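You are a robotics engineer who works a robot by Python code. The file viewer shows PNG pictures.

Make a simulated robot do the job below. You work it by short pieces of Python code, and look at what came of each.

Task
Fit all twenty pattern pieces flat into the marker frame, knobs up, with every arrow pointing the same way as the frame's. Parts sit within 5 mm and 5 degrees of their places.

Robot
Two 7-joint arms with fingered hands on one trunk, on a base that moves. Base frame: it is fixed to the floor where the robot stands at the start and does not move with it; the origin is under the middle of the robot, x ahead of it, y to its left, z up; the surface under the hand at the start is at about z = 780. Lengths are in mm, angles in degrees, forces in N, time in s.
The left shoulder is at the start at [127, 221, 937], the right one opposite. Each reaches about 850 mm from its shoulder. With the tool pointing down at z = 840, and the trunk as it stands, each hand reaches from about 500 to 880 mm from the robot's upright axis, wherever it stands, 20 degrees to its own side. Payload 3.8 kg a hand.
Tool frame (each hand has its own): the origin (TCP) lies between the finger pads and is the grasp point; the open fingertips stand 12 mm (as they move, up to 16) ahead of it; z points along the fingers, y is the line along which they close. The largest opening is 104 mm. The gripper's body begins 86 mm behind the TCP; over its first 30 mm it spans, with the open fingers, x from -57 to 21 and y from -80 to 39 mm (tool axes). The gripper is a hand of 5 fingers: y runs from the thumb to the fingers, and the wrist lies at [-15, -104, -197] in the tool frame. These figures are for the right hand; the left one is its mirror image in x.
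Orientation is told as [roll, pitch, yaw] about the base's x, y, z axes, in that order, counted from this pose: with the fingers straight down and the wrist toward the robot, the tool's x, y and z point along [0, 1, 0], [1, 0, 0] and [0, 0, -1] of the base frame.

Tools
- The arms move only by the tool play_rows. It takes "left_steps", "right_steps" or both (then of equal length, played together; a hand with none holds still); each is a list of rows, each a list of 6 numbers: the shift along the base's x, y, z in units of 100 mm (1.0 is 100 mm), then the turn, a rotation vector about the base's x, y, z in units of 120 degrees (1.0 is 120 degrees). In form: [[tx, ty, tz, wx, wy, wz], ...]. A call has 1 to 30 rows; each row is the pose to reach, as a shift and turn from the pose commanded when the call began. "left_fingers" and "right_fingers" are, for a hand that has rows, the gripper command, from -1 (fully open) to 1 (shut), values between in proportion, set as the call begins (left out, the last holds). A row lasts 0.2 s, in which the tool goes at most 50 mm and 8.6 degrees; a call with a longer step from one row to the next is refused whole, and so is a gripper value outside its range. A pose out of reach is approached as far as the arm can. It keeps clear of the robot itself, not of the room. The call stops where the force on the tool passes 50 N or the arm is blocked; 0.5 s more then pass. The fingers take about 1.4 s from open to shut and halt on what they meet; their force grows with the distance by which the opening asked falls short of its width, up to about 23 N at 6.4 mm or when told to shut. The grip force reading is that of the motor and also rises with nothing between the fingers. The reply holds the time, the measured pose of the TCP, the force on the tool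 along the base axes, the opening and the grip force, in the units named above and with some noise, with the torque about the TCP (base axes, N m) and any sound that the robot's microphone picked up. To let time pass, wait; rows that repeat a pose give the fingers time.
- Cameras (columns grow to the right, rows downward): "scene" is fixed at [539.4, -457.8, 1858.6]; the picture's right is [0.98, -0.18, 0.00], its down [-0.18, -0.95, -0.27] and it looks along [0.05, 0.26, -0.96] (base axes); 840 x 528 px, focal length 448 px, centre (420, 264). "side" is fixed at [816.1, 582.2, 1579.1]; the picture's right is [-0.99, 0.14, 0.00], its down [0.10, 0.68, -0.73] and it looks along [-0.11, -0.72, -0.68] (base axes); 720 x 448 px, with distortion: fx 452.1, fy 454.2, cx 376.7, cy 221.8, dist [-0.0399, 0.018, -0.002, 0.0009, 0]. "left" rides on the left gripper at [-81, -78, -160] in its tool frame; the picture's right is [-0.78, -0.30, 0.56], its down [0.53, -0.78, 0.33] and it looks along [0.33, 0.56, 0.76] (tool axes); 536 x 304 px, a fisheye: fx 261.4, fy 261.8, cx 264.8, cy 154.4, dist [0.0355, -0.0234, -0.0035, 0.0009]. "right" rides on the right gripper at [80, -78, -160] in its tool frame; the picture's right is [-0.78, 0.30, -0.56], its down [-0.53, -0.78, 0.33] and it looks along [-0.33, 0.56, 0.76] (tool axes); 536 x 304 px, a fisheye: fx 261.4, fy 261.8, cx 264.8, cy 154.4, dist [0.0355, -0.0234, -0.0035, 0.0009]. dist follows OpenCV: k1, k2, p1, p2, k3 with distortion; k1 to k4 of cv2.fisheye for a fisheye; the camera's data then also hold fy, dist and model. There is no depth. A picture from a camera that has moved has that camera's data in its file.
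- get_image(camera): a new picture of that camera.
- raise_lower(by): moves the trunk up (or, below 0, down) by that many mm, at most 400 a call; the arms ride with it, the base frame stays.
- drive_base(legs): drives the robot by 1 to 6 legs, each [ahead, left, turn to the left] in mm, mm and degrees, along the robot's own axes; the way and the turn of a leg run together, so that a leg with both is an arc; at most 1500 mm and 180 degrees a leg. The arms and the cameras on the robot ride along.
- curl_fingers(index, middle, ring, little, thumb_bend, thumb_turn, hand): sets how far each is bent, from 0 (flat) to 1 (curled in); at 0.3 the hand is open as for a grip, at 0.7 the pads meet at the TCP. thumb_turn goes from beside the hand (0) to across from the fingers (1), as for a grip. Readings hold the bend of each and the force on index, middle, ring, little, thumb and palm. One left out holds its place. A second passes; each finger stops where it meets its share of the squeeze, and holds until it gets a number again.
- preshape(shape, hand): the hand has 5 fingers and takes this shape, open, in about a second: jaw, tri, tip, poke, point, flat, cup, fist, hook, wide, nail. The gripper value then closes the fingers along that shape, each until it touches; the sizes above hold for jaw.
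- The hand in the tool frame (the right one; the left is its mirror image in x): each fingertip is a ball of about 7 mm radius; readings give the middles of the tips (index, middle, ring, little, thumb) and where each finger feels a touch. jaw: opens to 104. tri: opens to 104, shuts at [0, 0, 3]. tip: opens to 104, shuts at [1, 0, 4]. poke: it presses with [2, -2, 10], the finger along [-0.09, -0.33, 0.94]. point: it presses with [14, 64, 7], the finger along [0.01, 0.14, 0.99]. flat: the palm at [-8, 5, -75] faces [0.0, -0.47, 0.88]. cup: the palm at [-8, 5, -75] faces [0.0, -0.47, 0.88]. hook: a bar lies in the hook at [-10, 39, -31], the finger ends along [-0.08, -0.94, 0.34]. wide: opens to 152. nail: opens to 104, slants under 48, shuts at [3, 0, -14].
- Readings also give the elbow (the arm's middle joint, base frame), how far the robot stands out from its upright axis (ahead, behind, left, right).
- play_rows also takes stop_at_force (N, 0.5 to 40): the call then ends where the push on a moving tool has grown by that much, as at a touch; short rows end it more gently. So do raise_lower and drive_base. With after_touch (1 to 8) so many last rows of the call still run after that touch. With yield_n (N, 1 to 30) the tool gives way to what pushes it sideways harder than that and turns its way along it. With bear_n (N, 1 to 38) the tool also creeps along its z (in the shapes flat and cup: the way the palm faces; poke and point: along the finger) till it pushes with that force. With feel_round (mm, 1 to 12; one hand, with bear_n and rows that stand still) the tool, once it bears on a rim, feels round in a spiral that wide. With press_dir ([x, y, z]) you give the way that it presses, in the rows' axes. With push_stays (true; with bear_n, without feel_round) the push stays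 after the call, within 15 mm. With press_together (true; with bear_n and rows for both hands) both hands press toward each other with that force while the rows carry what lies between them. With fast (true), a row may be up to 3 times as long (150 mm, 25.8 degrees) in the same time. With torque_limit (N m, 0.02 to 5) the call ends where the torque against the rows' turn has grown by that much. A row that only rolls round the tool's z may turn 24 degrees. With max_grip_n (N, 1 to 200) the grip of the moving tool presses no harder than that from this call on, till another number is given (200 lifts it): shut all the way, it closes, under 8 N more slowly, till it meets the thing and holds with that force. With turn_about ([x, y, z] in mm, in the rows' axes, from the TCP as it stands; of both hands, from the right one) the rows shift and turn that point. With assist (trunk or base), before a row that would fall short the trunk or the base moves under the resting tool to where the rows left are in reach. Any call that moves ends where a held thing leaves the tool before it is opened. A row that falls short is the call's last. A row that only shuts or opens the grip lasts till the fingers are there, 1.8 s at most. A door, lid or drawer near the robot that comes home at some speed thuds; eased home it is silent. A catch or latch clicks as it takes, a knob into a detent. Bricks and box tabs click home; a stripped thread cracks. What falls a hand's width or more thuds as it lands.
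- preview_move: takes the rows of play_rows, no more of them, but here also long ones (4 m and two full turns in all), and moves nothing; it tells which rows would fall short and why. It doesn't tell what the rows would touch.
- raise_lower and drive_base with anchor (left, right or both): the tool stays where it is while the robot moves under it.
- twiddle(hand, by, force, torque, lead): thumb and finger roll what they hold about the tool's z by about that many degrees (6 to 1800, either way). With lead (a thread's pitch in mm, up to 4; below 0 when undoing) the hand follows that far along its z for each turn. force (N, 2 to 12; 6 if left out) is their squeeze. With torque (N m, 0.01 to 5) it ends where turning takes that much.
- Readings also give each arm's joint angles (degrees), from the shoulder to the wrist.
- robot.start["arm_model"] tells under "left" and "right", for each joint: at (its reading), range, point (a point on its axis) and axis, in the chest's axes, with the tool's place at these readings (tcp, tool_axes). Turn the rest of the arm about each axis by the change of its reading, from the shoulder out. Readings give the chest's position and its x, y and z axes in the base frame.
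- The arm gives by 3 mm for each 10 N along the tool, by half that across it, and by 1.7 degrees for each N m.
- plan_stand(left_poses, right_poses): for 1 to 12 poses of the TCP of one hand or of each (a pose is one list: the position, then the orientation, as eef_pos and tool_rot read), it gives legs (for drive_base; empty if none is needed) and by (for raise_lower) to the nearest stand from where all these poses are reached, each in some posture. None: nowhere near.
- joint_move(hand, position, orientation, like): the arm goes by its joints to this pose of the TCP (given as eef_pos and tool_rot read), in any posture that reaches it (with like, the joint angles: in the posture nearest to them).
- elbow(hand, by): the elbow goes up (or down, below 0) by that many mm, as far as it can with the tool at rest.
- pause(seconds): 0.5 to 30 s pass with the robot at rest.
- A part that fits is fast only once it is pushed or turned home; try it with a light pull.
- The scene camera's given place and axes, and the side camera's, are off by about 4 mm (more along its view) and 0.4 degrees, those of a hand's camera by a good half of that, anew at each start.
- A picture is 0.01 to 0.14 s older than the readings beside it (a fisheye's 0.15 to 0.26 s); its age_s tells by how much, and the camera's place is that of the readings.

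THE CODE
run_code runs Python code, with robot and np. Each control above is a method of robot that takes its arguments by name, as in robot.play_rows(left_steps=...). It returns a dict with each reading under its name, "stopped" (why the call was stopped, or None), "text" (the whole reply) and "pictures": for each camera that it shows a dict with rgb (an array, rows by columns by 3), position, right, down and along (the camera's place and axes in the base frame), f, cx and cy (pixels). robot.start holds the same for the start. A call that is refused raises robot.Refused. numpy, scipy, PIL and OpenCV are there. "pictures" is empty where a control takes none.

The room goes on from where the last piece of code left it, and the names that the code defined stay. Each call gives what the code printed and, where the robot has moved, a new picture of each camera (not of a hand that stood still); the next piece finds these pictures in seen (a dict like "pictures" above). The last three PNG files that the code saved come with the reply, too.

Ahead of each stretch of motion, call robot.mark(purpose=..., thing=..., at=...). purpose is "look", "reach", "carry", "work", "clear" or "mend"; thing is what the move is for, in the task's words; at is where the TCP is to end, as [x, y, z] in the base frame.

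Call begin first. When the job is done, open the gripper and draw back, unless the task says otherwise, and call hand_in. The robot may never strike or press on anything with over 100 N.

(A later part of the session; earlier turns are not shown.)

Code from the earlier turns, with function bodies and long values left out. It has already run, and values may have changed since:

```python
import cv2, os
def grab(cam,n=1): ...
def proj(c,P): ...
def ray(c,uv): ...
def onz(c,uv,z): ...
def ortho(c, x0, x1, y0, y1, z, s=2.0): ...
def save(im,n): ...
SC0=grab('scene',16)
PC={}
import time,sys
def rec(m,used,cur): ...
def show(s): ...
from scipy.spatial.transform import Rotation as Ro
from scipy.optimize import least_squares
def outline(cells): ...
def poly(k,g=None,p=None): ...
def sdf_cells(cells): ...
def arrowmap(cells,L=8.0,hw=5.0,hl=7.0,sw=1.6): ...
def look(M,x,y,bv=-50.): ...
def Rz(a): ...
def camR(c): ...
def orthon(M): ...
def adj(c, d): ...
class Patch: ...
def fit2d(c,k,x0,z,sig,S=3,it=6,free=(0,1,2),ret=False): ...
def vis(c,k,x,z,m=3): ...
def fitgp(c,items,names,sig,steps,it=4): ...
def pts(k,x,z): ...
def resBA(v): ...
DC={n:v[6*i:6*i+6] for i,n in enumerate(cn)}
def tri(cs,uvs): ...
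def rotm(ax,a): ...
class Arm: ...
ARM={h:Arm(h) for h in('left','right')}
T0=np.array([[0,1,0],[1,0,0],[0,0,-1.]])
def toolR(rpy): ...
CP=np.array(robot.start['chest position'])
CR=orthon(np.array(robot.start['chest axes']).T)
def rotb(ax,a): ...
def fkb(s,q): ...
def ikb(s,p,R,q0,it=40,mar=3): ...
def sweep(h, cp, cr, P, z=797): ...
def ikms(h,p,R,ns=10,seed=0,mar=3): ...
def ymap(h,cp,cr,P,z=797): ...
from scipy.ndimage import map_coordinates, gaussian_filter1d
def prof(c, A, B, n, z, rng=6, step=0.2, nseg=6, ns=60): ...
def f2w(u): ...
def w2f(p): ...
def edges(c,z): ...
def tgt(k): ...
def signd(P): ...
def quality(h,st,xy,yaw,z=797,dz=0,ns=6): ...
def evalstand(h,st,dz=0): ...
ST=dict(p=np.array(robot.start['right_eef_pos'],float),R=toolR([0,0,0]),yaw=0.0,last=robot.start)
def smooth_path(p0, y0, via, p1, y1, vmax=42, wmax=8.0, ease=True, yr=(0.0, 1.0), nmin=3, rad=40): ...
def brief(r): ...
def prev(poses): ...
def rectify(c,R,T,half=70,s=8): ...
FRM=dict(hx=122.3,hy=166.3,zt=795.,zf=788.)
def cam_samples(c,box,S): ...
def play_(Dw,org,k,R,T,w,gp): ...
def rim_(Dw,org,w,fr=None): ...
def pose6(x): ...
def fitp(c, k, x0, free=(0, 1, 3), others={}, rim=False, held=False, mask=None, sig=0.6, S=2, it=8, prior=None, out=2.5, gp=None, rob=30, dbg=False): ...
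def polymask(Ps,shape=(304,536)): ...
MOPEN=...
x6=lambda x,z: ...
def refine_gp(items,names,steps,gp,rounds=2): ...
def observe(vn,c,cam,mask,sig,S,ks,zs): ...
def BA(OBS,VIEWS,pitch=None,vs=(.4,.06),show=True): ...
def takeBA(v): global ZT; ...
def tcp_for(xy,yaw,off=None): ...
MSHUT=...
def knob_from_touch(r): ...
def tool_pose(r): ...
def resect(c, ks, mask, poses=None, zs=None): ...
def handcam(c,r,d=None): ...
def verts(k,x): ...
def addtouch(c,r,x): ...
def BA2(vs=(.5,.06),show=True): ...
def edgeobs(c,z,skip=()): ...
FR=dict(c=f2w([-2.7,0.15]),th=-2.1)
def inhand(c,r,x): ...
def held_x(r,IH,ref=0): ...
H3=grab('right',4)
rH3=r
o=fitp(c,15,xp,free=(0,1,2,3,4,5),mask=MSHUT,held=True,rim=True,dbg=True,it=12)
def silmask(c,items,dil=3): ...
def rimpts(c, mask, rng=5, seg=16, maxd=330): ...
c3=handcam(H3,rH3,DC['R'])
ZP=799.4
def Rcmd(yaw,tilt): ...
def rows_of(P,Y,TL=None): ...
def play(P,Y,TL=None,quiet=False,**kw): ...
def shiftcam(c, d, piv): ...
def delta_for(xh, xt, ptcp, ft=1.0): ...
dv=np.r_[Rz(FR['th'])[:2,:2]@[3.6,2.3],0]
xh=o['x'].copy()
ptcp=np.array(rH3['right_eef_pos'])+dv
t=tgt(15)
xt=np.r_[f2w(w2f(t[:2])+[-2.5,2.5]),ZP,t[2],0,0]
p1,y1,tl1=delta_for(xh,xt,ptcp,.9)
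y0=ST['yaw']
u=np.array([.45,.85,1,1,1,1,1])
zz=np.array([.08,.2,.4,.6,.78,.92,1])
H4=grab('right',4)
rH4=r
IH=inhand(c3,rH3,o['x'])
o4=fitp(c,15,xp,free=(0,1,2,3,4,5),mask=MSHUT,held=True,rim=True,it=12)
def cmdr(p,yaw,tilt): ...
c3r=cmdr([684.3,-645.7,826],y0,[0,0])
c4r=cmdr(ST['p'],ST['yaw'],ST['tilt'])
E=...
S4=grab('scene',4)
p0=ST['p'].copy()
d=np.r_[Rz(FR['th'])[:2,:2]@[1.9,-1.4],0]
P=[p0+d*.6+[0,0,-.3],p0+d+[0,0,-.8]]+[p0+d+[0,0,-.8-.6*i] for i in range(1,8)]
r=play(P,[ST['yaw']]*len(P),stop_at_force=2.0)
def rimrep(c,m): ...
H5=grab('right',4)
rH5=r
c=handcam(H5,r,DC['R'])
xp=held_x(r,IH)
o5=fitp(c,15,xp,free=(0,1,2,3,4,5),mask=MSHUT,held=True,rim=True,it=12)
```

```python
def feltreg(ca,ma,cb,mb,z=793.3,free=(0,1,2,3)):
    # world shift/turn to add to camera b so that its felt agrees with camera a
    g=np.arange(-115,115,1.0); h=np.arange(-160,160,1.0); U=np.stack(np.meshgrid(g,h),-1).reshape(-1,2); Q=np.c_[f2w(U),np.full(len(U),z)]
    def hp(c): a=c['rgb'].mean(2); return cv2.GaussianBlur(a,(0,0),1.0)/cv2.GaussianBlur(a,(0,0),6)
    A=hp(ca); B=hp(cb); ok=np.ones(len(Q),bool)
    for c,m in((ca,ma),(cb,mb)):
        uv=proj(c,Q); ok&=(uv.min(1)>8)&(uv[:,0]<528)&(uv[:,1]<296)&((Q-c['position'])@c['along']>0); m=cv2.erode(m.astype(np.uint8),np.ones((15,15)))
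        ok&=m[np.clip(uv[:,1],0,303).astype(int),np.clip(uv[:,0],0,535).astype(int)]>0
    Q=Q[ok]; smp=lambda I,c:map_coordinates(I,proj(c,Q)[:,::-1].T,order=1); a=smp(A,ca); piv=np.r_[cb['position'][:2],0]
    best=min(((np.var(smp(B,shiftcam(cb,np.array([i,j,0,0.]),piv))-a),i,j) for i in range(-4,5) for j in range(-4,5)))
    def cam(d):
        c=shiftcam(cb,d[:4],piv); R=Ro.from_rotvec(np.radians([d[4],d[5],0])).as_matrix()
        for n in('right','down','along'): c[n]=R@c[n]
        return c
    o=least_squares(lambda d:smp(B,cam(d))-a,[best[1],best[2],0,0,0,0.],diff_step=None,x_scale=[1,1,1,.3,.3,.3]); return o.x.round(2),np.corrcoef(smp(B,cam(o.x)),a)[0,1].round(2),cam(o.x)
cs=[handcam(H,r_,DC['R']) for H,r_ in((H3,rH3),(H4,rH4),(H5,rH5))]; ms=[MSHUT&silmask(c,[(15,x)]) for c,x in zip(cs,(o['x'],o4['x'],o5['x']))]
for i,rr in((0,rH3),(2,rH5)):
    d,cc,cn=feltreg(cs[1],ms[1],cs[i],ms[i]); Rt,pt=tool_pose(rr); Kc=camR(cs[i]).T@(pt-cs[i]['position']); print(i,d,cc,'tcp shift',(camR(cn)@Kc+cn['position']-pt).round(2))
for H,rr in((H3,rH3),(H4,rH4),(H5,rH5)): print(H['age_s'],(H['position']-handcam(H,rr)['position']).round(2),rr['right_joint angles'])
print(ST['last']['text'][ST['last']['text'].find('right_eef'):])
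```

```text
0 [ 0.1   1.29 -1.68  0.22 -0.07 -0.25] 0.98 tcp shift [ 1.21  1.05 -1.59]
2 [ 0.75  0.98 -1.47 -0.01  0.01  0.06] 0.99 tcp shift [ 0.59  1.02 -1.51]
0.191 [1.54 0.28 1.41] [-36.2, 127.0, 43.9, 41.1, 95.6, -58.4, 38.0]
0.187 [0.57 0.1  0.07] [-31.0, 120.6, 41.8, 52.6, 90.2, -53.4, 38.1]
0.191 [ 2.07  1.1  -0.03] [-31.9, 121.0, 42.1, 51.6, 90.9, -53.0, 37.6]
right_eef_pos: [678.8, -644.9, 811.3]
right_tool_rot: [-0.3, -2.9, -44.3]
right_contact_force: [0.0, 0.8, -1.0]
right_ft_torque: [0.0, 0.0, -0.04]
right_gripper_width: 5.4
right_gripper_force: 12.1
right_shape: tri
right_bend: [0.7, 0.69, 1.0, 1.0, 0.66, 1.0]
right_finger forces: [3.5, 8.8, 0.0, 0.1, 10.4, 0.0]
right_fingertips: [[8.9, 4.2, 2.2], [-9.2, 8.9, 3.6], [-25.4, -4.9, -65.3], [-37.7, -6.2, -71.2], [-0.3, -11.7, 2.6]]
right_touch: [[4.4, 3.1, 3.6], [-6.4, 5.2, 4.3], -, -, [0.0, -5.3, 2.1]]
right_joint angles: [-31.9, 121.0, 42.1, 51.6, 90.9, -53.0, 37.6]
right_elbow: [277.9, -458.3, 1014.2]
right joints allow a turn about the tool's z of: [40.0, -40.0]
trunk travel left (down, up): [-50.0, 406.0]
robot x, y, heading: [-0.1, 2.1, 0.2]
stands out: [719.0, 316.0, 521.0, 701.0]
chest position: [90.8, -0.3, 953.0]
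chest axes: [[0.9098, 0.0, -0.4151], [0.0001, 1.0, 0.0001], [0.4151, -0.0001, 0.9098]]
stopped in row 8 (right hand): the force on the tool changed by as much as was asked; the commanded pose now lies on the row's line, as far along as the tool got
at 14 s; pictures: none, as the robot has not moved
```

```python
ST['p']=np.array([679.37,-644.5,810.0]); ST['yaw']=y1
p0=ST['p'].copy(); d=np.r_[Rz(FR['th'])[:2,:2]@[2.1,-1.8],0]
r=play([p0+d*.5+[0,0,.3],p0+d+[0,0,.1],p0+d],[y1+.9,y1+1.75,y1+1.75])
def look_piece(r,xp,mask,held):
    H=grab('right',3); c=handcam(H,cmdr(ST['p'],ST['yaw'],ST['tilt']),DC['R'])
    o=fitp(c,15,xp,free=(0,1,2,3,4,5),mask=mask,held=held,rim=True,it=12); print(o['x'].round(2),(w2f(o['x'][:2])-w2f(t[:2])).round(2)); rimrep(c,mask&silmask(c,[(15,o['x'])],1))
    return c,o['x']
c6,x6_=look_piece(r,o5['x']+[2,-1,-1,1.7,0,0],MSHUT,True)
robot.mark(purpose='clear',thing='red pattern piece in the marker frame',at=[float(ST['p'][0]),float(ST['p'][1]),860.])
r=play([ST['p']],[ST['yaw']],right_fingers=0.5); print(r['right_fingertips'])
c7,x7=look_piece(r,x6_,MOPEN&MSHUT,True)
save(np.hstack([rectify(c,Rz(FR['th']),np.r_[f2w([65,-140]),798],70,6)*1.6 for c in(c6,c7)]),'a.png')
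```

```text
t 15.0 stop None pos [680.7, -646.3, 812.6] rot [-0.4, -2.8, -42.7] F [-0.2, -0.2, 0.6] w 5.4 ff [3.4, 8.6, 0.0, 0.0, 10.6, 0.0] 
   q [-32.9, 121.0, 43.0, 50.1, 92.5, -52.3, 34.3] el [281.3, -460.4, 1010.7] chest [90.7, -0.1, 953.0] cmd [ 681.4 -646.4  810. ] -42.6
[ 6.8161e+02 -6.4978e+02  7.9735e+02 -2.1900e+00  3.9000e-01  1.6000e-01] [-1.46 -2.46]
 +x [[-108.0, -2.5], [12.0, -2.7]] o+x [[-176.0, -2.2], [8.0, -3.0]] -y [[-8.0, 1.3], [0.0, 1.3]] o-y [[-22.2, 1.4], [131.9, 0.3]]
t 16.5 stop None pos [680.9, -646.5, 812.6] rot [-0.4, -2.8, -42.7] F [0.4, -0.2, 1.7] w 25.7 ff [0.0, 0.0, 0.0, 0.1, 1.8, 0.1] 
   q [-33.0, 121.1, 43.0, 49.9, 92.7, -52.3, 34.1] el [281.3, -460.4, 1010.7] chest [90.5, -0.1, 953.1] cmd [ 681.4 -646.4  810. ] -42.6
[[8.1, 20.2, 4.8], [-9.1, 19.5, 3.8], [-24.5, -6.9, -55.5], [-37.4, -8.0, -63.1], [0.3, -20.2, 3.0]]
[ 6.8134e+02 -6.4959e+02  7.9758e+02 -2.0400e+00  5.8000e-01 -9.0000e-02] [-1.73 -2.28]
 +x [[-108.0, -2.5], [12.0, -2.8]] o+x [[-176.0, -2.1], [8.0, -3.0]] -y [[-8.0, 1.3], [0.0, 1.3]] o-y [[-22.2, 1.4], [131.9, 0.3]]
at 17 s; pictures: scene, right, side, a.png
```

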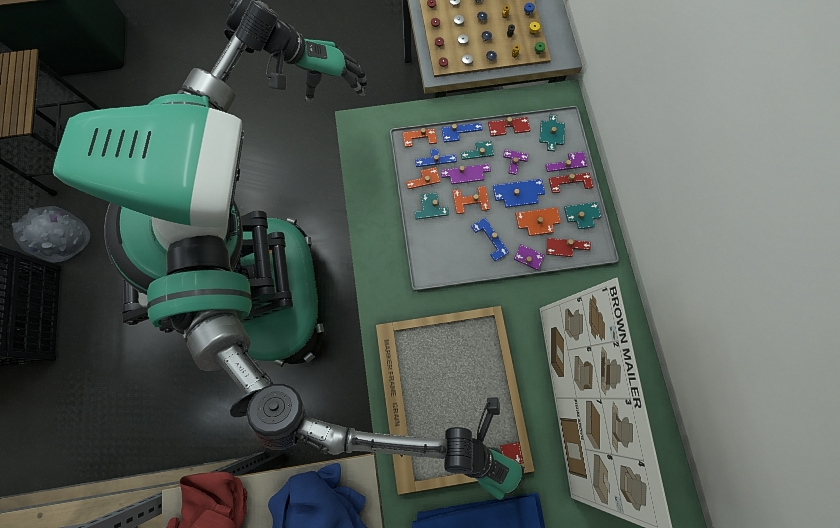

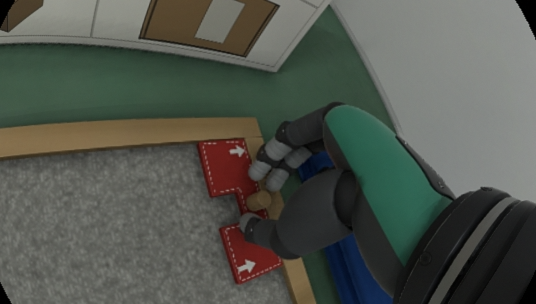

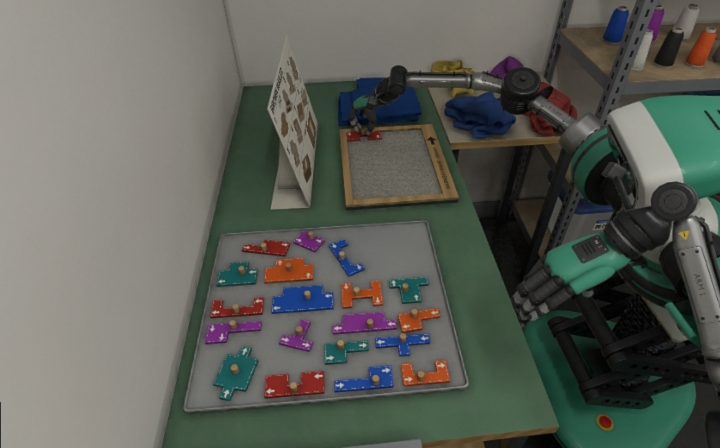

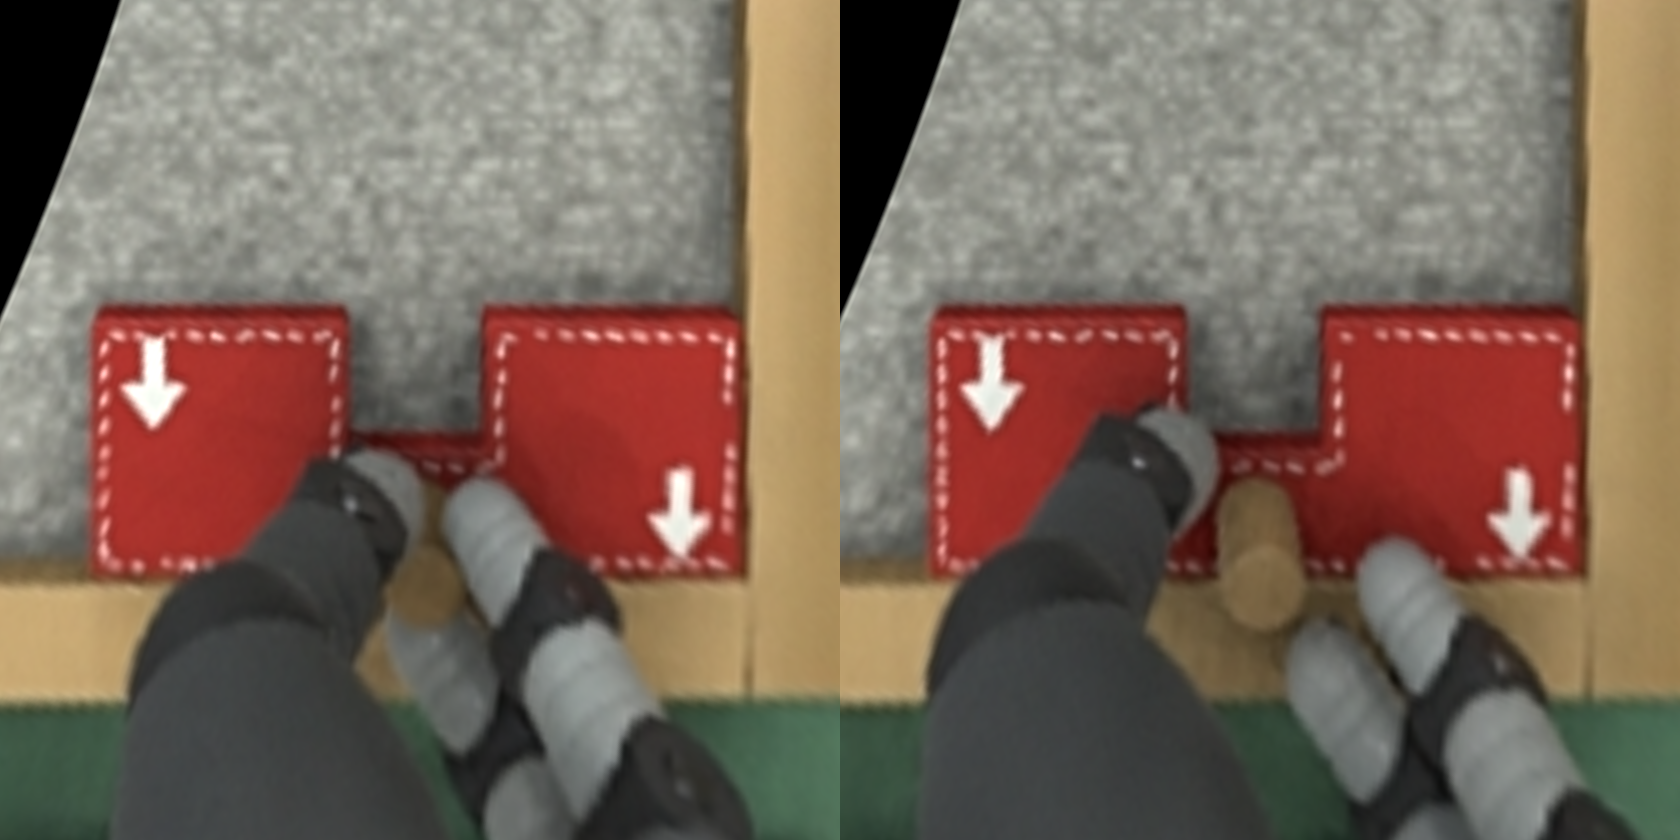

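```python
import re
PLACED={15:np.r_[f2w(w2f(tgt(15)[:2])+[.4,-.4]),ZP,FR['th'],0,0]}
def prevp(poses):
    P=np.array([p[:3] for p in poses],float); Y=[p[3] for p in poses]
    tx=robot.preview_move(right_steps=rows_of(P,Y,np.zeros((len(P),2))))['text']
    if tx.startswith('every row'): return [],tx
    m=re.search(r'fall short: rows? ([0-9, to]+)',tx); s=m.group(1); bad=[]
    for part in s.split(','):
        nn=[int(a) for a in re.findall(r'\d+',part)]
        if len(nn)==2: bad+=list(range(nn[0],nn[1]+1))
        else: bad+=nn
    return bad,tx
def rel(st,xy,yaw): return np.r_[Rz(-st[2])[:2,:2]@(np.asarray(xy[:2])-st[:2])],yaw-st[2]
def yrange(st,xy,z=808):
    p,_=rel(st,xy,0); az=np.degrees(np.arctan2(p[1]+221,p[0]-126)); y0=np.round((az+st[2]+10)/10)*10-st[2]; out=[]; why=[]
    for sg in(-1,1):
        poses=[[*ST['p'][:2],860,ST['yaw']],[*p,860,y0]]+[[*p,z,y0+sg*d] for d in range(0,181,10)]
        bad,tx=prevp(poses); bad=[b for b in bad if b>=3]; n=(min(bad)-4 if bad else 18); out.append(y0+st[2]+sg*10*n if n>=0 else np.nan)
        m=re.search(r'\(row \d+: ([^;]*);',tx); why.append(m.group(1)[:28] if m else '')
    return out,why
t0=time.time()
st=np.array([190,30,30.])
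for k in PC:
    if k==15: continue
    a,wa=yrange(st,PC[k]['x']); b,wb=yrange(st,tgt(k),815); print(k,round(tgt(k)[2]-PC[k]['x'][2]),a,b,wa,wb)
    if time.time()-t0>200: break
print(time.time()-t0)
```

```text
1 91 [np.float64(-30.0), np.float64(200.0)] [np.float64(-220.0), np.float64(70.0)] ['joint 2, 6 at its end (1 is ', 'joint 2 at its end (1 is at '] ['joint 5, 6, 7 at its end (1 ', 'joint 1, 6 at its end (1 is ']
2 91 [np.float64(-40.0), np.float64(180.0)] [np.float64(-100.0), np.float64(90.0)] ['joint 2, 6 at its end (1 is ', 'joint 2 at its end (1 is at '] ['joint 1, 6 at its end (1 is ', 'joint 1, 6 at its end (1 is ']
3 -89 [np.float64(-30.0), np.float64(120.0)] [np.float64(-180.0), np.float64(50.0)] ['joint 2 at its end (1 is at ', 'joint 2 at its end (1 is at '] ['joint 5, 6 at its end (1 is ', 'joint 1, 3, 6 at its end (1 ']
4 16 [np.float64(-20.0), np.float64(80.0)] [np.float64(-100.0), np.float64(100.0)] ['joint 2 at its end (1 is at ', 'joint 2 at its end (1 is at '] ['joint 1, 6 at its end (1 is ', 'joint 1, 6 at its end (1 is ']
5 -89 [np.float64(-80.0), np.float64(220.0)] [nan, nan] ['joint 2, 7 at its end (1 is ', ''] ['joint 4 at its end (1 is at ', 'joint 4 at its end (1 is at ']
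6 91 [np.float64(-90.0), np.float64(200.0)] [np.float64(-100.0), np.float64(90.0)] ['joint 2, 6 at its end (1 is ', 'joint 2, 6 at its end (1 is '] ['joint 1, 6 at its end (1 is ', 'joint 1, 6 at its end (1 is ']
7 111 [np.float64(-90.0), np.float64(160.0)] [np.float64(-110.0), np.float64(80.0)] ['joint 2, 6 at its end (1 is ', 'joint 2, 6 at its end (1 is '] ['joint 1, 6 at its end (1 is ', 'joint 1, 6 at its end (1 is ']
8 181 [np.float64(-60.0), np.float64(80.0)] [nan, nan] ['joint 2 at its end (1 is at ', 'joint 2 at its end (1 is at '] ['joint 4, 6 at its end (1 is ', 'joint 4, 6 at its end (1 is ']
9 -95 [nan, nan] [np.float64(-110.0), np.float64(90.0)] ['joint 4 at its end (1 is at ', 'joint 4 at its end (1 is at '] ['joint 1, 6 at its end (1 is ', 'joint 1, 6 at its end (1 is ']
10 -89 [np.float64(-100.0), np.float64(210.0)] [np.float64(-100.0), np.float64(90.0)] ['joint 2, 7 at its end (1 is ', ''] ['joint 1, 6 at its end (1 is ', 'joint 1, 6 at its end (1 is ']
11 1 [nan, nan] [np.float64(-200.0), np.float64(40.0)] ['joint 4 at its end (1 is at ', 'joint 4 at its end (1 is at '] ['joint 1, 6 at its end (1 is ', 'joint 1, 6 at its end (1 is ']
12 181 [np.float64(-120.0), np.float64(200.0)] [np.float64(-200.0), np.float64(50.0)] ['joint 2, 7 at its end (1 is ', ''] ['joint 1, 5, 6 at its end (1 ', 'joint 1, 6 at its end (1 is ']
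13 -89 [np.float64(-140.0), np.float64(200.0)] [np.float64(-120.0), np.float64(70.0)] ['joint 2, 7 at its end (1 is ', ''] ['joint 1, 6 at its end (1 is ', 'joint 1, 6 at its end (1 is ']
14 -89 [np.float64(-70.0), np.float64(80.0)] [np.float64(-100.0), np.float64(100.0)] ['joint 2 at its end (1 is at ', 'joint 2 at its end (1 is at '] ['joint 1, 6 at its end (1 is ', 'joint 1, 6 at its end (1 is ']
16 157 [np.float64(-150.0), np.float64(180.0)] [np.float64(-140.0), np.float64(50.0)] ['joint 2, 7 at its end (1 is ', ''] ['joint 1, 6 at its end (1 is ', 'joint 1, 6 at its end (1 is ']
17 1 [np.float64(-160.0), np.float64(150.0)] [np.float64(-90.0), np.float64(110.0)] ['joint 2, 6, 7 at its end (1 ', 'joint 5, 6 at its end (1 is '] ['joint 1, 6 at its end (1 is ', 'joint 1, 6 at its end (1 is ']
18 -89 [np.float64(-90.0), np.float64(80.0)] [np.float64(-120.0), np.float64(70.0)] ['joint 2 at its end (1 is at ', 'the arm is stretched'] ['joint 1, 6 at its end (1 is ', 'joint 1, 6 at its end (1 is ']
19 126 [np.float64(-170.0), np.float64(180.0)] [np.float64(-140.0), np.float64(50.0)] ['joint 2, 5, 7 at its end (1 ', ''] ['joint 1, 6 at its end (1 is ', 'joint 1, 6 at its end (1 is ']
20 104 [np.float64(-130.0), np.float64(90.0)] [np.float64(-120.0), np.float64(70.0)] ['joint 2, 6 at its end (1 is ', 'the arm is stretched'] ['joint 1, 6 at its end (1 is ', 'joint 1, 6 at its end (1 is ']
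63.01651358604431
at 17 s; pictures: scene, side
```

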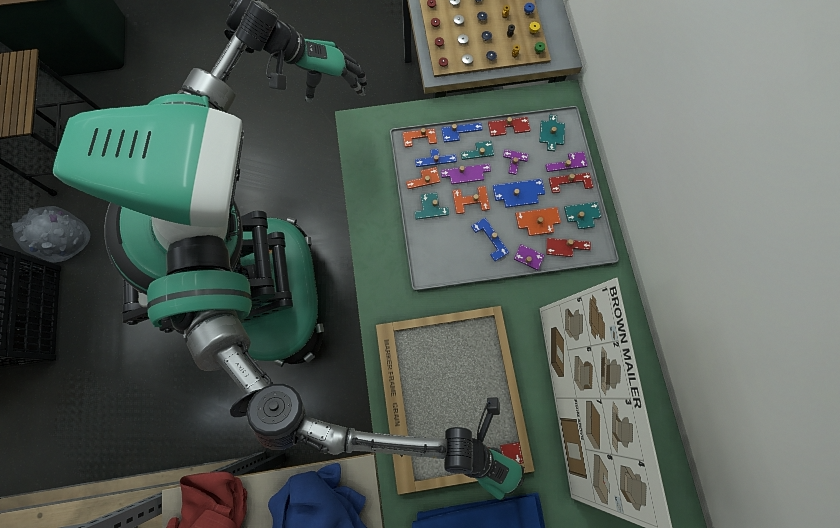

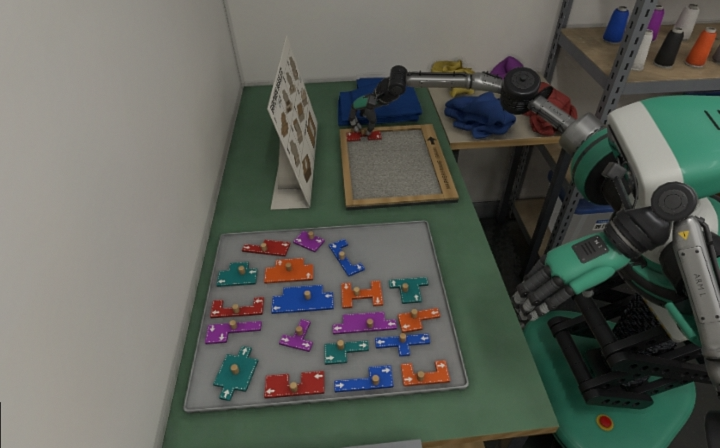

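```python
# table of feasibility in the robot's frame: position grid x yaw, arm in its present branch
gx=np.arange(-50,901,50.); gy=np.arange(-900,301,50.); gw=np.arange(-220,221,20.)
GG=np.array([(a,b,w) for a in gx for b in gy for w in gw]); Rw=Ro.from_euler('z',GG[:,2:3],degrees=True).as_matrix()@T0
Pw=np.c_[GG[:,:2],np.full(len(GG),815.)]; wr=Pw+Rw@np.array([-15,-104,-197.]); dd=np.linalg.norm(wr-[126,-221,937],axis=1)
az=np.degrees(np.arctan2(GG[:,1]+221,GG[:,0]-126)); cand=(dd>240)&(dd<630)&(np.abs(GG[:,2]-az)<200)&(az>-125)&(az<70); print(cand.sum())
s=ARM['right']; p=(Pw[cand]-CP)@CR; R=CR.T@Rw[cand]; best=np.full(cand.sum(),-30.); t0=time.time()
import copy
sA=copy.copy(s); sA.rg=s.rg.copy(); sA.rg[1,0]=70; sA.rg[0,1]=100
dy=(GG[:,2]-az)[cand]
for mar in(3,10,18):
  for q1,q3 in((-30,45),(10,10),(-40,80)):
    q0=np.tile([q1,125,q3,80,90,-55,50.],(len(p),1)); q0[:,4]+=np.clip(-dy*0,-50,50)
    todo=best<mar
    q,e,Ps=ikb(sA,p[todo],R[todo],q0[todo],35,mar); ix=np.where(todo)[0][e<2]; best[ix]=mar
TAB=np.full(len(GG),-10.); TAB[cand]=np.maximum(best,-10); TAB=TAB.reshape(len(gx),len(gy),len(gw)); print(time.time()-t0)
for j in range(len(gy)-1,-1,-2):
    print('%5d'%gy[j],' | '.join(''.join({-10:'.',3:'-',10:'+',18:'#'}[int(v)] if w!=0 else {-10:',',3:'o',10:'0',18:'@'}[int(v)] for v,w in zip(TAB[i,j,2:-2],gw[2:-2])) for i in range(5,len(gx)-2,2)))
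print(gx[5:-2:2])
```

```text
4039
14.347872495651245
  300 .........,......... | .........,......... | .........,......... | .........,......... | .........,......... | .........,......... | .........,.........
  200 .........,......... | .........,......... | .........,......... | .........,......... | .........,......... | .........,......... | .........,.........
  100 .........,......... | .........,......... | .........,......... | .........,......... | .........,......... | .........,......... | .........,.........
    0 .........,......... | .........,.....--.. | .........,..-++-... | .........,-+++-.... | .........,.--...... | .........,......... | .........,.........
 -100 .........,......... | .........,......-+. | .......-.,...-+##+. | .......-+0++###+-.. | ........-0+##+-.... | .........,--....... | .........,.........
 -200 .........,......... | .........,......--. | .....-...,...-+###. | ....--++-o-+#####+. | ......-+#@####++... | .......-+0+++-..... | .........,.........
 -300 .........,......... | .........,....-+-.. | ...--....,.-+####+. | ...-+++--o+#####++. | ....-+###@#####+-.. | ......-+#@##+-..... | .........o.........
 -400 .........,.....-... | ..-......,..-+##... | ..-++-...o+#####++. | ..++##+++@#####++-. | ...-+####@####+-... | .....+###@##+...... | ........-o.........
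 -500 .-.......,...---... | .++-.....,.-+#++... | -++##++++0+###+++.. | --+######@####+--.. | ..-+#####@###+..... | ....-+###@#+....... | .........,.........
 -600 +---.....,.-+++-... | +++#+--..o++#+++... | ++#####++@###+--... | -++######@###-..... | ...+#####@##....... | .....+###@......... | .........,.........
 -700 ++++-....o+++-..... | +####++++0##+...... | +########@##....... | ..#######@#........ | ....#####@......... | .........,......... | .........,.........
 -800 ####++++#0......... | .########@......... | ..#######@......... | ....####+,......... | .........,......... | .........,......... | .........,.........
 -900 ..#####..,......... | ...####..,......... | .........,......... | .........,......... | .........,......... | .........,......... | .........,.........
[200. 300. 400. 500. 600. 700. 800.]
at 17 s; pictures: none, as the robot has not moved
```

```python
from scipy.interpolate import RegularGridInterpolator
ITP=RegularGridInterpolator((gx,gy,gw),TAB,bounds_error=False,fill_value=-10)
YW=np.arange(-200,221,5.)
def score(st,xy,Y):
    p,_=rel(st,xy,0); v=ITP(np.c_[np.tile(p,(len(Y),1)),Y-st[2]])
    Rw=Ro.from_euler('z',Y[:,None],degrees=True).as_matrix()@T0; P=np.r_[xy[:2],812]
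    sd=np.minimum(signd(P+Rw@np.array([-15,-104,-197.]))-95,signd(P+Rw@np.array([80,-78,-160.]))-55)
    return np.where(sd>0,v,-10)
def bestyaw(st,k):
    x=PC[k]['x']; t=tgt(k); d0=(t[2]-x[2]+180)%360-180; out=[]
    for d in(d0,d0-360*np.sign(d0)):
        if abs(d)>240: continue
        m=np.minimum(score(st,x,YW),score(st,t,YW+d)); ms=np.convolve(m,np.ones(5)/5,'same'); i=ms.argmax(); out.append((ms[i],YW[i],d))
    return max(out)
rem=[k for k in PC if k!=15]; res=[]
for h in(0,10,20,30,40,50,60):
    for sx in range(300,441,20):
        for sy in range(-160,41,20):
            b=np.array([sx,sy])-Rz(h)[:2,:2]@[126,-221]
            if b[0]>215: continue
            st=np.r_[b,h]; sc=np.array([bestyaw(st,k)[0] for k in rem]); res.append((st,(sx,sy),sc))
def top(sub,n=5):
    ix=[rem.index(k) for k in sub]; o=sorted(res,key=lambda r:-(r[2][ix].min()+.3*r[2][ix].mean()))[:n]
    for st,sh,sc in o: print(st.round(),sh,dict(zip(rem,sc.round().astype(int).tolist())))
    print()
top(rem); top([k for k in rem if k!=11]); top([k for k in rem if k not in(4,8,14,17,11)]); top([4,8,14,17]); top([k for k in rem if k not in(4,8,14,17)])
print({k:bestyaw(np.zeros(3),k) for k in(11,9,5,16,10,12)})
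```

```text
[140. 128.  30.] (360, 0) {1: 0, 2: 8, 3: 18, 4: 2, 5: -2, 6: 9, 7: 6, 8: 6, 9: 6, 10: 15, 11: 6, 12: 17, 13: 14, 14: 9, 16: 12, 17: 14, 18: 17, 19: 4, 20: 2}
[140. 108.  30.] (360, -20) {1: 1, 2: 7, 3: 17, 4: -1, 5: -3, 6: 11, 7: 4, 8: 5, 9: 5, 10: 15, 11: 7, 12: 16, 13: 12, 14: 8, 16: 14, 17: 13, 18: 17, 19: 5, 20: 5}
[186. 125.  20.] (380, -40) {1: -4, 2: 7, 3: 10, 4: -3, 5: -1, 6: 13, 7: 6, 8: 5, 9: 7, 10: 17, 11: 3, 12: 18, 13: 12, 14: 9, 16: 16, 17: 17, 18: 17, 19: 9, 20: 6}
[206. 125.  20.] (400, -40) {1: -4, 2: 7, 3: 13, 4: 1, 5: -3, 6: 13, 7: 7, 8: 4, 9: 4, 10: 18, 11: 0, 12: 17, 13: 11, 14: 9, 16: 15, 17: 15, 18: 16, 19: 8, 20: 4}
[166. 125.  20.] (360, -40) {1: -4, 2: 6, 3: 9, 4: -3, 5: 3, 6: 13, 7: 4, 8: 5, 9: 8, 10: 18, 11: 5, 12: 18, 13: 13, 14: 7, 16: 16, 17: 18, 18: 15, 19: 8, 20: 7}

[140. 128.  30.] (360, 0) {1: 0, 2: 8, 3: 18, 4: 2, 5: -2, 6: 9, 7: 6, 8: 6, 9: 6, 10: 15, 11: 6, 12: 17, 13: 14, 14: 9, 16: 12, 17: 14, 18: 17, 19: 4, 20: 2}
[140. 108.  30.] (360, -20) {1: 1, 2: 7, 3: 17, 4: -1, 5: -3, 6: 11, 7: 4, 8: 5, 9: 5, 10: 15, 11: 7, 12: 16, 13: 12, 14: 8, 16: 14, 17: 13, 18: 17, 19: 5, 20: 5}
[186. 125.  20.] (380, -40) {1: -4, 2: 7, 3: 10, 4: -3, 5: -1, 6: 13, 7: 6, 8: 5, 9: 7, 10: 17, 11: 3, 12: 18, 13: 12, 14: 9, 16: 16, 17: 17, 18: 17, 19: 9, 20: 6}
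[206. 125.  20.] (400, -40) {1: -4, 2: 7, 3: 13, 4: 1, 5: -3, 6: 13, 7: 7, 8: 4, 9: 4, 10: 18, 11: 0, 12: 17, 13: 11, 14: 9, 16: 15, 17: 15, 18: 16, 19: 8, 20: 4}
[166. 125.  20.] (360, -40) {1: -4, 2: 6, 3: 9, 4: -3, 5: 3, 6: 13, 7: 4, 8: 5, 9: 8, 10: 18, 11: 5, 12: 18, 13: 13, 14: 7, 16: 16, 17: 18, 18: 15, 19: 8, 20: 7}

[120. 108.  30.] (340, -20) {1: -1, 2: 8, 3: 17, 4: -4, 5: -1, 6: 13, 7: 3, 8: 5, 9: 7, 10: 16, 11: 10, 12: 16, 13: 13, 14: 8, 16: 15, 17: 15, 18: 15, 19: 3, 20: 4}
[140. 128.  30.] (360, 0) {1: 0, 2: 8, 3: 18, 4: 2, 5: -2, 6: 9, 7: 6, 8: 6, 9: 6, 10: 15, 11: 6, 12: 17, 13: 14, 14: 9, 16: 12, 17: 14, 18: 17, 19: 4, 20: 2}
[100.  28.  30.] (320, -100) {1: -2, 2: 9, 3: 2, 4: -6, 5: 0, 6: 13, 7: 7, 8: -6, 9: 5, 10: 18, 11: 5, 12: 18, 13: 10, 14: -1, 16: 10, 17: 15, 18: 5, 19: 4, 20: 3}
[100.  48.  30.] (320, -80) {1: -2, 2: 9, 3: 6, 4: -6, 5: 1, 6: 14, 7: 8, 8: -5, 9: 6, 10: 18, 11: 7, 12: 18, 13: 11, 14: 2, 16: 12, 17: 15, 18: 9, 19: 5, 20: 4}
[120.  88.  30.] (340, -40) {1: -3, 2: 8, 3: 15, 4: -6, 5: -2, 6: 13, 7: 4, 8: 6, 9: 5, 10: 17, 11: 8, 12: 16, 13: 13, 14: 8, 16: 15, 17: 14, 18: 15, 19: 4, 20: 6}

[206. 205.  20.] (400, 40) {1: -5, 2: 5, 3: 18, 4: 8, 5: 3, 6: 11, 7: 3, 8: 9, 9: 6, 10: 17, 11: -6, 12: -6, 13: 18, 14: 11, 16: 14, 17: 16, 18: 18, 19: 2, 20: 6}
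[186. 205.  20.] (380, 40) {1: -4, 2: 4, 3: -6, 4: 7, 5: 6, 6: 10, 7: 0, 8: 10, 9: 6, 10: 18, 11: -6, 12: -6, 13: 17, 14: 13, 16: 14, 17: 16, 18: 18, 19: -1, 20: 4}
[206. 185.  20.] (400, 20) {1: -6, 2: 8, 3: 18, 4: 7, 5: 1, 6: 13, 7: 3, 8: 7, 9: 7, 10: 17, 11: 2, 12: 18, 13: 15, 14: 10, 16: 17, 17: 15, 18: 18, 19: 6, 20: 5}
[206. 165.  20.] (400, 0) {1: -6, 2: 7, 3: 17, 4: 6, 5: -1, 6: 13, 7: 4, 8: 6, 9: 6, 10: 17, 11: 2, 12: 18, 13: 13, 14: 10, 16: 16, 17: 15, 18: 18, 19: 6, 20: 5}
[166. 205.  20.] (360, 40) {1: -3, 2: 3, 3: -6, 4: 6, 5: 8, 6: 9, 7: -3, 8: 10, 9: 7, 10: 18, 11: -6, 12: -6, 13: 17, 14: 12, 16: 16, 17: 17, 18: 18, 19: -4, 20: 4}

[120. 108.  30.] (340, -20) {1: -1, 2: 8, 3: 17, 4: -4, 5: -1, 6: 13, 7: 3, 8: 5, 9: 7, 10: 16, 11: 10, 12: 16, 13: 13, 14: 8, 16: 15, 17: 15, 18: 15, 19: 3, 20: 4}
[140. 128.  30.] (360, 0) {1: 0, 2: 8, 3: 18, 4: 2, 5: -2, 6: 9, 7: 6, 8: 6, 9: 6, 10: 15, 11: 6, 12: 17, 13: 14, 14: 9, 16: 12, 17: 14, 18: 17, 19: 4, 20: 2}
[100.  28.  30.] (320, -100) {1: -2, 2: 9, 3: 2, 4: -6, 5: 0, 6: 13, 7: 7, 8: -6, 9: 5, 10: 18, 11: 5, 12: 18, 13: 10, 14: -1, 16: 10, 17: 15, 18: 5, 19: 4, 20: 3}
[100.  48.  30.] (320, -80) {1: -2, 2: 9, 3: 6, 4: -6, 5: 1, 6: 14, 7: 8, 8: -5, 9: 6, 10: 18, 11: 7, 12: 18, 13: 11, 14: 2, 16: 12, 17: 15, 18: 9, 19: 5, 20: 4}
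[120.  88.  30.] (340, -40) {1: -3, 2: 8, 3: 15, 4: -6, 5: -2, 6: 13, 7: 4, 8: 6, 9: 5, 10: 17, 11: 8, 12: 16, 13: 13, 14: 8, 16: 15, 17: 14, 18: 15, 19: 4, 20: 6}

{11: (np.float64(-6.000000000000001), np.float64(220.0), np.float64(0.688207802580024)), 9: (np.float64(-6.000000000000001), np.float64(-200.0), np.float64(-94.55163823367637)), 5: (np.float64(-6.000000000000001), np.float64(-200.0), np.float64(-89.3455843868777)), 16: (np.float64(-6.0), np.float64(-200.0), np.float64(157.49979335684054)), 10: (np.float64(-6.0), np.float64(-200.0), np.float64(-89.25877661714681)), 12: (np.float64(-6.000000000000001), np.float64(-200.0), np.float64(180.7430824578032))}
at 17 s; pictures: none, as the robot has not moved
```

```python
ZC=858.
def shoulder(st): return st[:2]+Rz(st[2])[:2,:2]@[126,-221]
def arc(st,a,ya,b,yb,bul,n=14,sk=0.):
    a=np.array(a[:2],float); b=np.array(b[:2],float); s=np.linspace(0,1,n); d=b-a; nr=np.array([-d[1],d[0]])/np.linalg.norm(d)
    if nr@((a+b)/2-shoulder(st))<0: nr=-nr
    return a+s[:,None]*d+(4*s*(1-s)*bul)[:,None]*nr, ya+(yb-ya)*(s+sk*s*(1-s))
def pathscore(st,P,Y):
    p=(P-st[:2])@Rz(st[2])[:2,:2]; v=ITP(np.c_[p,Y-st[2]]); Rw=Ro.from_euler('z',Y[:,None],degrees=True).as_matrix()@T0; P3=np.c_[P,np.full(len(P),ZC)]
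    sd=np.minimum.reduce([signd(P3+Rw@np.array([-15,-104,-197.]))-100,signd(P3+Rw@np.array([80,-78,-160.]))-60,signd(P3+Rw@np.array([-15,0,-90.]))-80,signd(P3)-95])
    return np.where(sd>0,v,-20)
def bestarc(st,a,ya,b,yb):
    o=[]
    for bul in(-60,-30,0,30,60,90,120,150):
        for sk in(-.6,-.3,0,.3,.6):
            v=pathscore(st,*arc(st,a,ya,b,yb,bul,sk=sk))[1:-1]; o.append((min(v.min(),10)+.15*np.minimum(v,12).mean()-abs(bul)*.015-abs(sk)*.8,bul,sk,v.min()))
    return max(o)
def vprev(st,k,y,d,verbose=False):
    x=PC[k]['x']; t=tgt(k); _,bul,sk,mn=bestarc(st,x,y,t,y+d); P,Y=arc(st,x,y,t,y+d,bul,12,sk)
    poses=[[*ST['p'][:2],ZC,ST['yaw']],[620,-300,ZC,(ST['yaw']+y-st[2])/2]]; f=lambda xy,z,yy:[*rel(st,xy,yy)[0],z,yy-st[2]]
    poses+=[f(x,ZC,y),f(x,806,y)]+[f(p,ZC,yy) for p,yy in zip(P,Y)]+[f(t,812,y+d)]
    bad,tx=prevp(poses); m=re.search(r'\(row \d+: ([^;]*;[^;]*);',tx)
    return bad,bul,sk,round(mn),(m.group(1) if m else '')
st=np.array([145,115,30.])
for k in rem:
    sc,y,d=bestyaw(st,k); a=vprev(st,k,y,d); print(k,round(sc),y,round(d),a)
    if a[0] or sc<5:
        print('    ',[(dy,vprev(st,k,y+dy,d)[0]) for dy in(-30,-20,-10,10,20,30)])
```

```text
1 2 -65.0 91 ([], 120, 0.6, 9, '')
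     [(-30, [3, 4, 5]), (-20, []), (-10, []), (10, [16, 17]), (20, [16, 17]), (30, [16, 17])]
2 7 -40.0 91 ([], 120, 0, 10, '')
3 17 5.0 -89 ([], 0, 0, 16, '')
4 0 50.0 16 ([], 90, 0, 7, '')
     [(-30, []), (-20, []), (-10, []), (10, [3, 5, 16]), (20, [3, 4, 5, 6, 15, 16, 17]), (30, [3, 4, 5, 6, 15, 16, 17])]
5 -4 195.0 -89 ([], 150, 0.3, 5, '')
     [(-30, []), (-20, []), (-10, []), (10, []), (20, []), (30, [])]
6 10 -35.0 91 ([], 30, 0.3, 10, '')
7 4 -80.0 111 ([], 60, 0.6, 9, '')
     [(-30, [3, 5]), (-20, []), (-10, []), (10, []), (20, [16]), (30, [16, 17])]
8 5 25.0 -179 ([], 0, 0.6, 9, '')
     [(-30, []), (-20, []), (-10, []), (10, []), (20, []), (30, [3, 4, 5])]
9 5 -80.0 -95 ([], 150, 0, 8, '')
10 14 115.0 -89 ([], 0, 0, 13, '')
11 6 -90.0 1 ([], 120, 0, 9, '')
12 16 75.0 -179 ([], 60, 0.3, 9, '')
13 12 -75.0 -89 ([], 0, 0, 10, '')
14 8 -40.0 -89 ([], 0, 0, 10, '')
16 14 40.0 -203 ([], 90, 0.3, 11, '')
17 13 70.0 1 ([], 0, 0, 15, '')
18 17 -40.0 -89 ([], -60, 0, 15, '')
19 5 -135.0 126 ([], -30, 0, -10, '')
20 3 -45.0 104 ([], -30, 0.6, -4, '')
     [(-30, []), (-20, []), (-10, []), (10, [15, 16, 17]), (20, [14, 15, 16, 17]), (30, [14, 15, 16, 17])]
at 17 s; pictures: scene, side
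```

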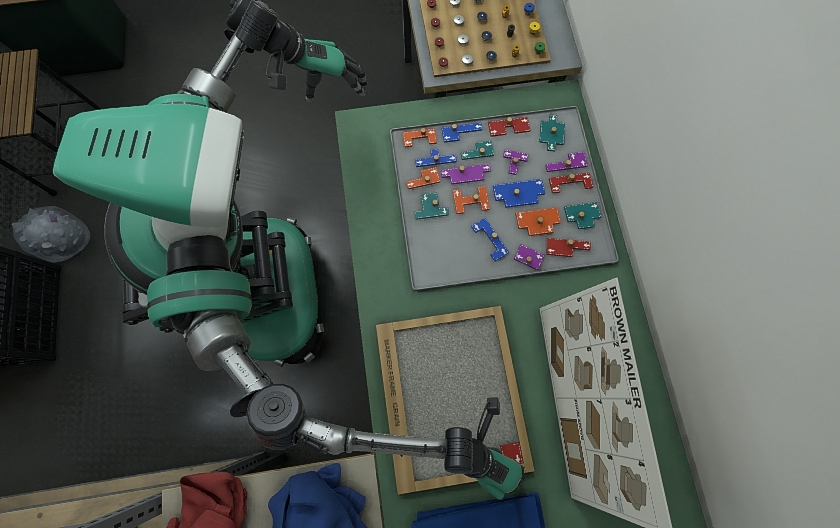

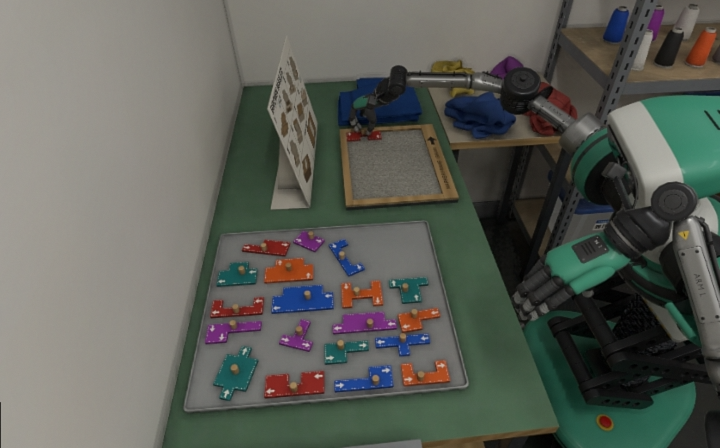

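```python
STAND=np.array([145,115,30.])
x=PC[11]['x']; pr,yr_=rel(STAND,tcp_for(x,-90),-90); print(pr,yr_)
p0=ST['p'].copy(); dest=np.r_[pr,868.]
P,Y=smooth_path(p0,ST['yaw'],[[p0[0],p0[1],868]],dest,yr_,yr=(25,-1),rad=30)
TL=ST['tilt']*np.clip(1-np.arange(len(P))/4,0,1)[:,None]
tx=robot.preview_move(right_steps=rows_of(P,Y,TL))['text']; print(len(P),tx)
if tx.startswith('every row'):
    robot.mark(purpose='clear',thing='red pattern piece in the marker frame',at=dest.tolist())
    r=play(P,Y,TL)
```

```text
[ 385.204144   -378.64782842] -120.0
13 every row is in reach
right fingertips at the last pose, as now bent (base frame): [[382.0, -400.0, 865.0], [367.0, -391.0, 865.0], [366.0, -360.0, 925.0], [357.0, -353.0, 932.0], [395.0, -361.0, 866.0]]
t 19.6 stop None pos [383.7, -378.5, 867.1] rot [0.2, 0.1, -120.2] F [0.6, -0.6, -0.3] w 26.3 ff [0.0, 0.0, 0.0, 0.0, 0.0, 0.0] 
   q [28.3, 130.0, 8.2, 127.6, 113.2, -108.7, 153.6] el [139.9, -441.9, 1131.0] chest [90.1, 0.6, 952.7] cmd [ 385.2 -378.6  868. ] -120.0
at 20 s; pictures: scene, right, side
```

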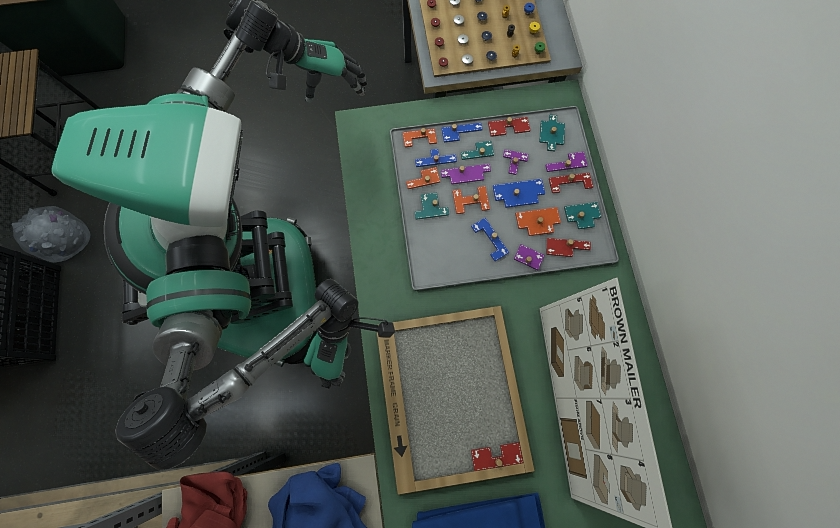

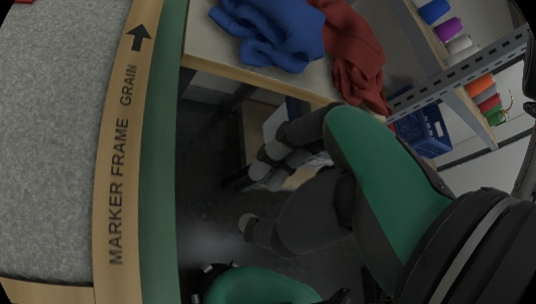

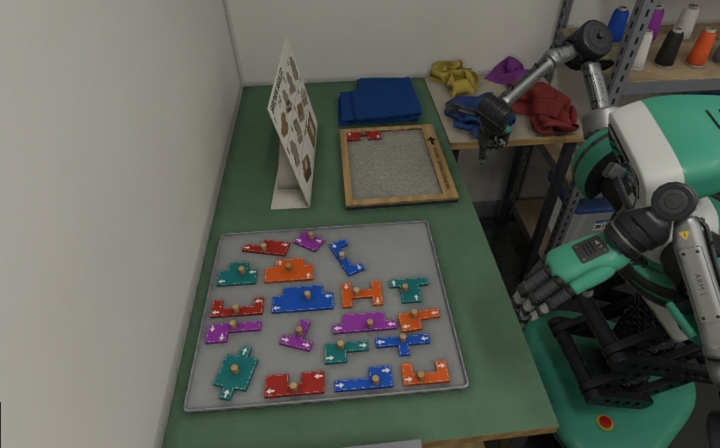

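```python
HA=handcam(grab('right',4),cmdr(ST['p'],ST['yaw'],ST['tilt'])); rimrep(adj(HA,DC['R']),MOPEN)
th=np.radians(30); al=Rz(-15)[:2,:2]@STAND[:2]/(np.sin(th/2)/(th/2)); print(al)
robot.mark(purpose='reach',thing='teal T-shaped pattern piece',at=[float(PC[11]['x'][0]),float(PC[11]['x'][1]),868.])
r=robot.drive_base(legs=[[float(al[0]),float(al[1]),30.]]); print(r['text'])
```

```text
-x [[-100.0, 3.7], [156.0, 3.5]] o-x [[-96.0, 3.1], [168.0, 3.1]] +y [[-112.0, 1.4], [-48.0, 1.3]]
[171.77897901  74.39967968]
time_s: 22.1
left_eef_pos: [464.5, 521.2, 1005.1]
left_tool_rot: [0.1, 0.1, 30.4]
left_contact_force: [-0.6, 0.0, -0.9]
left_ft_torque: [0.0, 0.0, 0.0]
left_gripper_width: 103.9
left_gripper_force: 0.0
left_shape: jaw
left_bend: [0.3, 0.3, 0.3, 0.3, 0.3, 0.97]
left_finger forces: [0.1, 0.0, 0.0, 0.0, 0.0, 0.0]
left_fingertips: [[-5.9, 58.0, 3.2], [11.0, 59.2, 3.5], [27.2, 59.8, 0.1], [43.1, 57.4, -18.7], [0.1, -58.9, 2.1]]
left_joint angles: [122.8, 53.9, -46.5, 120.0, 84.8, -115.0, 58.6]
left_elbow: [189.2, 652.6, 986.5]
right_eef_pos: [670.5, -18.4, 869.7]
right_tool_rot: [-0.2, -0.1, -89.8]
right_contact_force: [0.0, -0.5, 0.4]
right_ft_torque: [-0.02, 0.02, 0.03]
right_gripper_width: 26.3
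right_gripper_force: 0.1
right_shape: tri
right_bend: [0.6, 0.6, 0.95, 0.96, 0.6, 1.0]
right_finger forces: [0.0, 0.0, 0.1, 0.1, 0.0, 0.1]
right_fingertips: [[8.1, 20.2, 4.8], [-7.8, 20.4, 3.8], [-25.5, -7.8, -55.3], [-36.3, -8.1, -61.8], [0.1, -21.2, 3.5]]
right_joint angles: [28.1, 130.1, 8.3, 127.4, 113.4, -108.8, 153.3]
right_elbow: [494.3, -195.3, 1132.7]
trunk travel left (down, up): [-51.0, 405.0]
robot x, y, heading: [150.7, 114.7, 30.6]
stands out: [555.0, 370.0, 522.0, 521.0]
chest position: [225.1, 160.9, 954.8]
chest axes: [[0.7859, 0.4594, -0.4139], [-0.5048, 0.8632, -0.0003], [0.3572, 0.2092, 0.9103]]
at 22 s; pictures: scene, right, left, side
```

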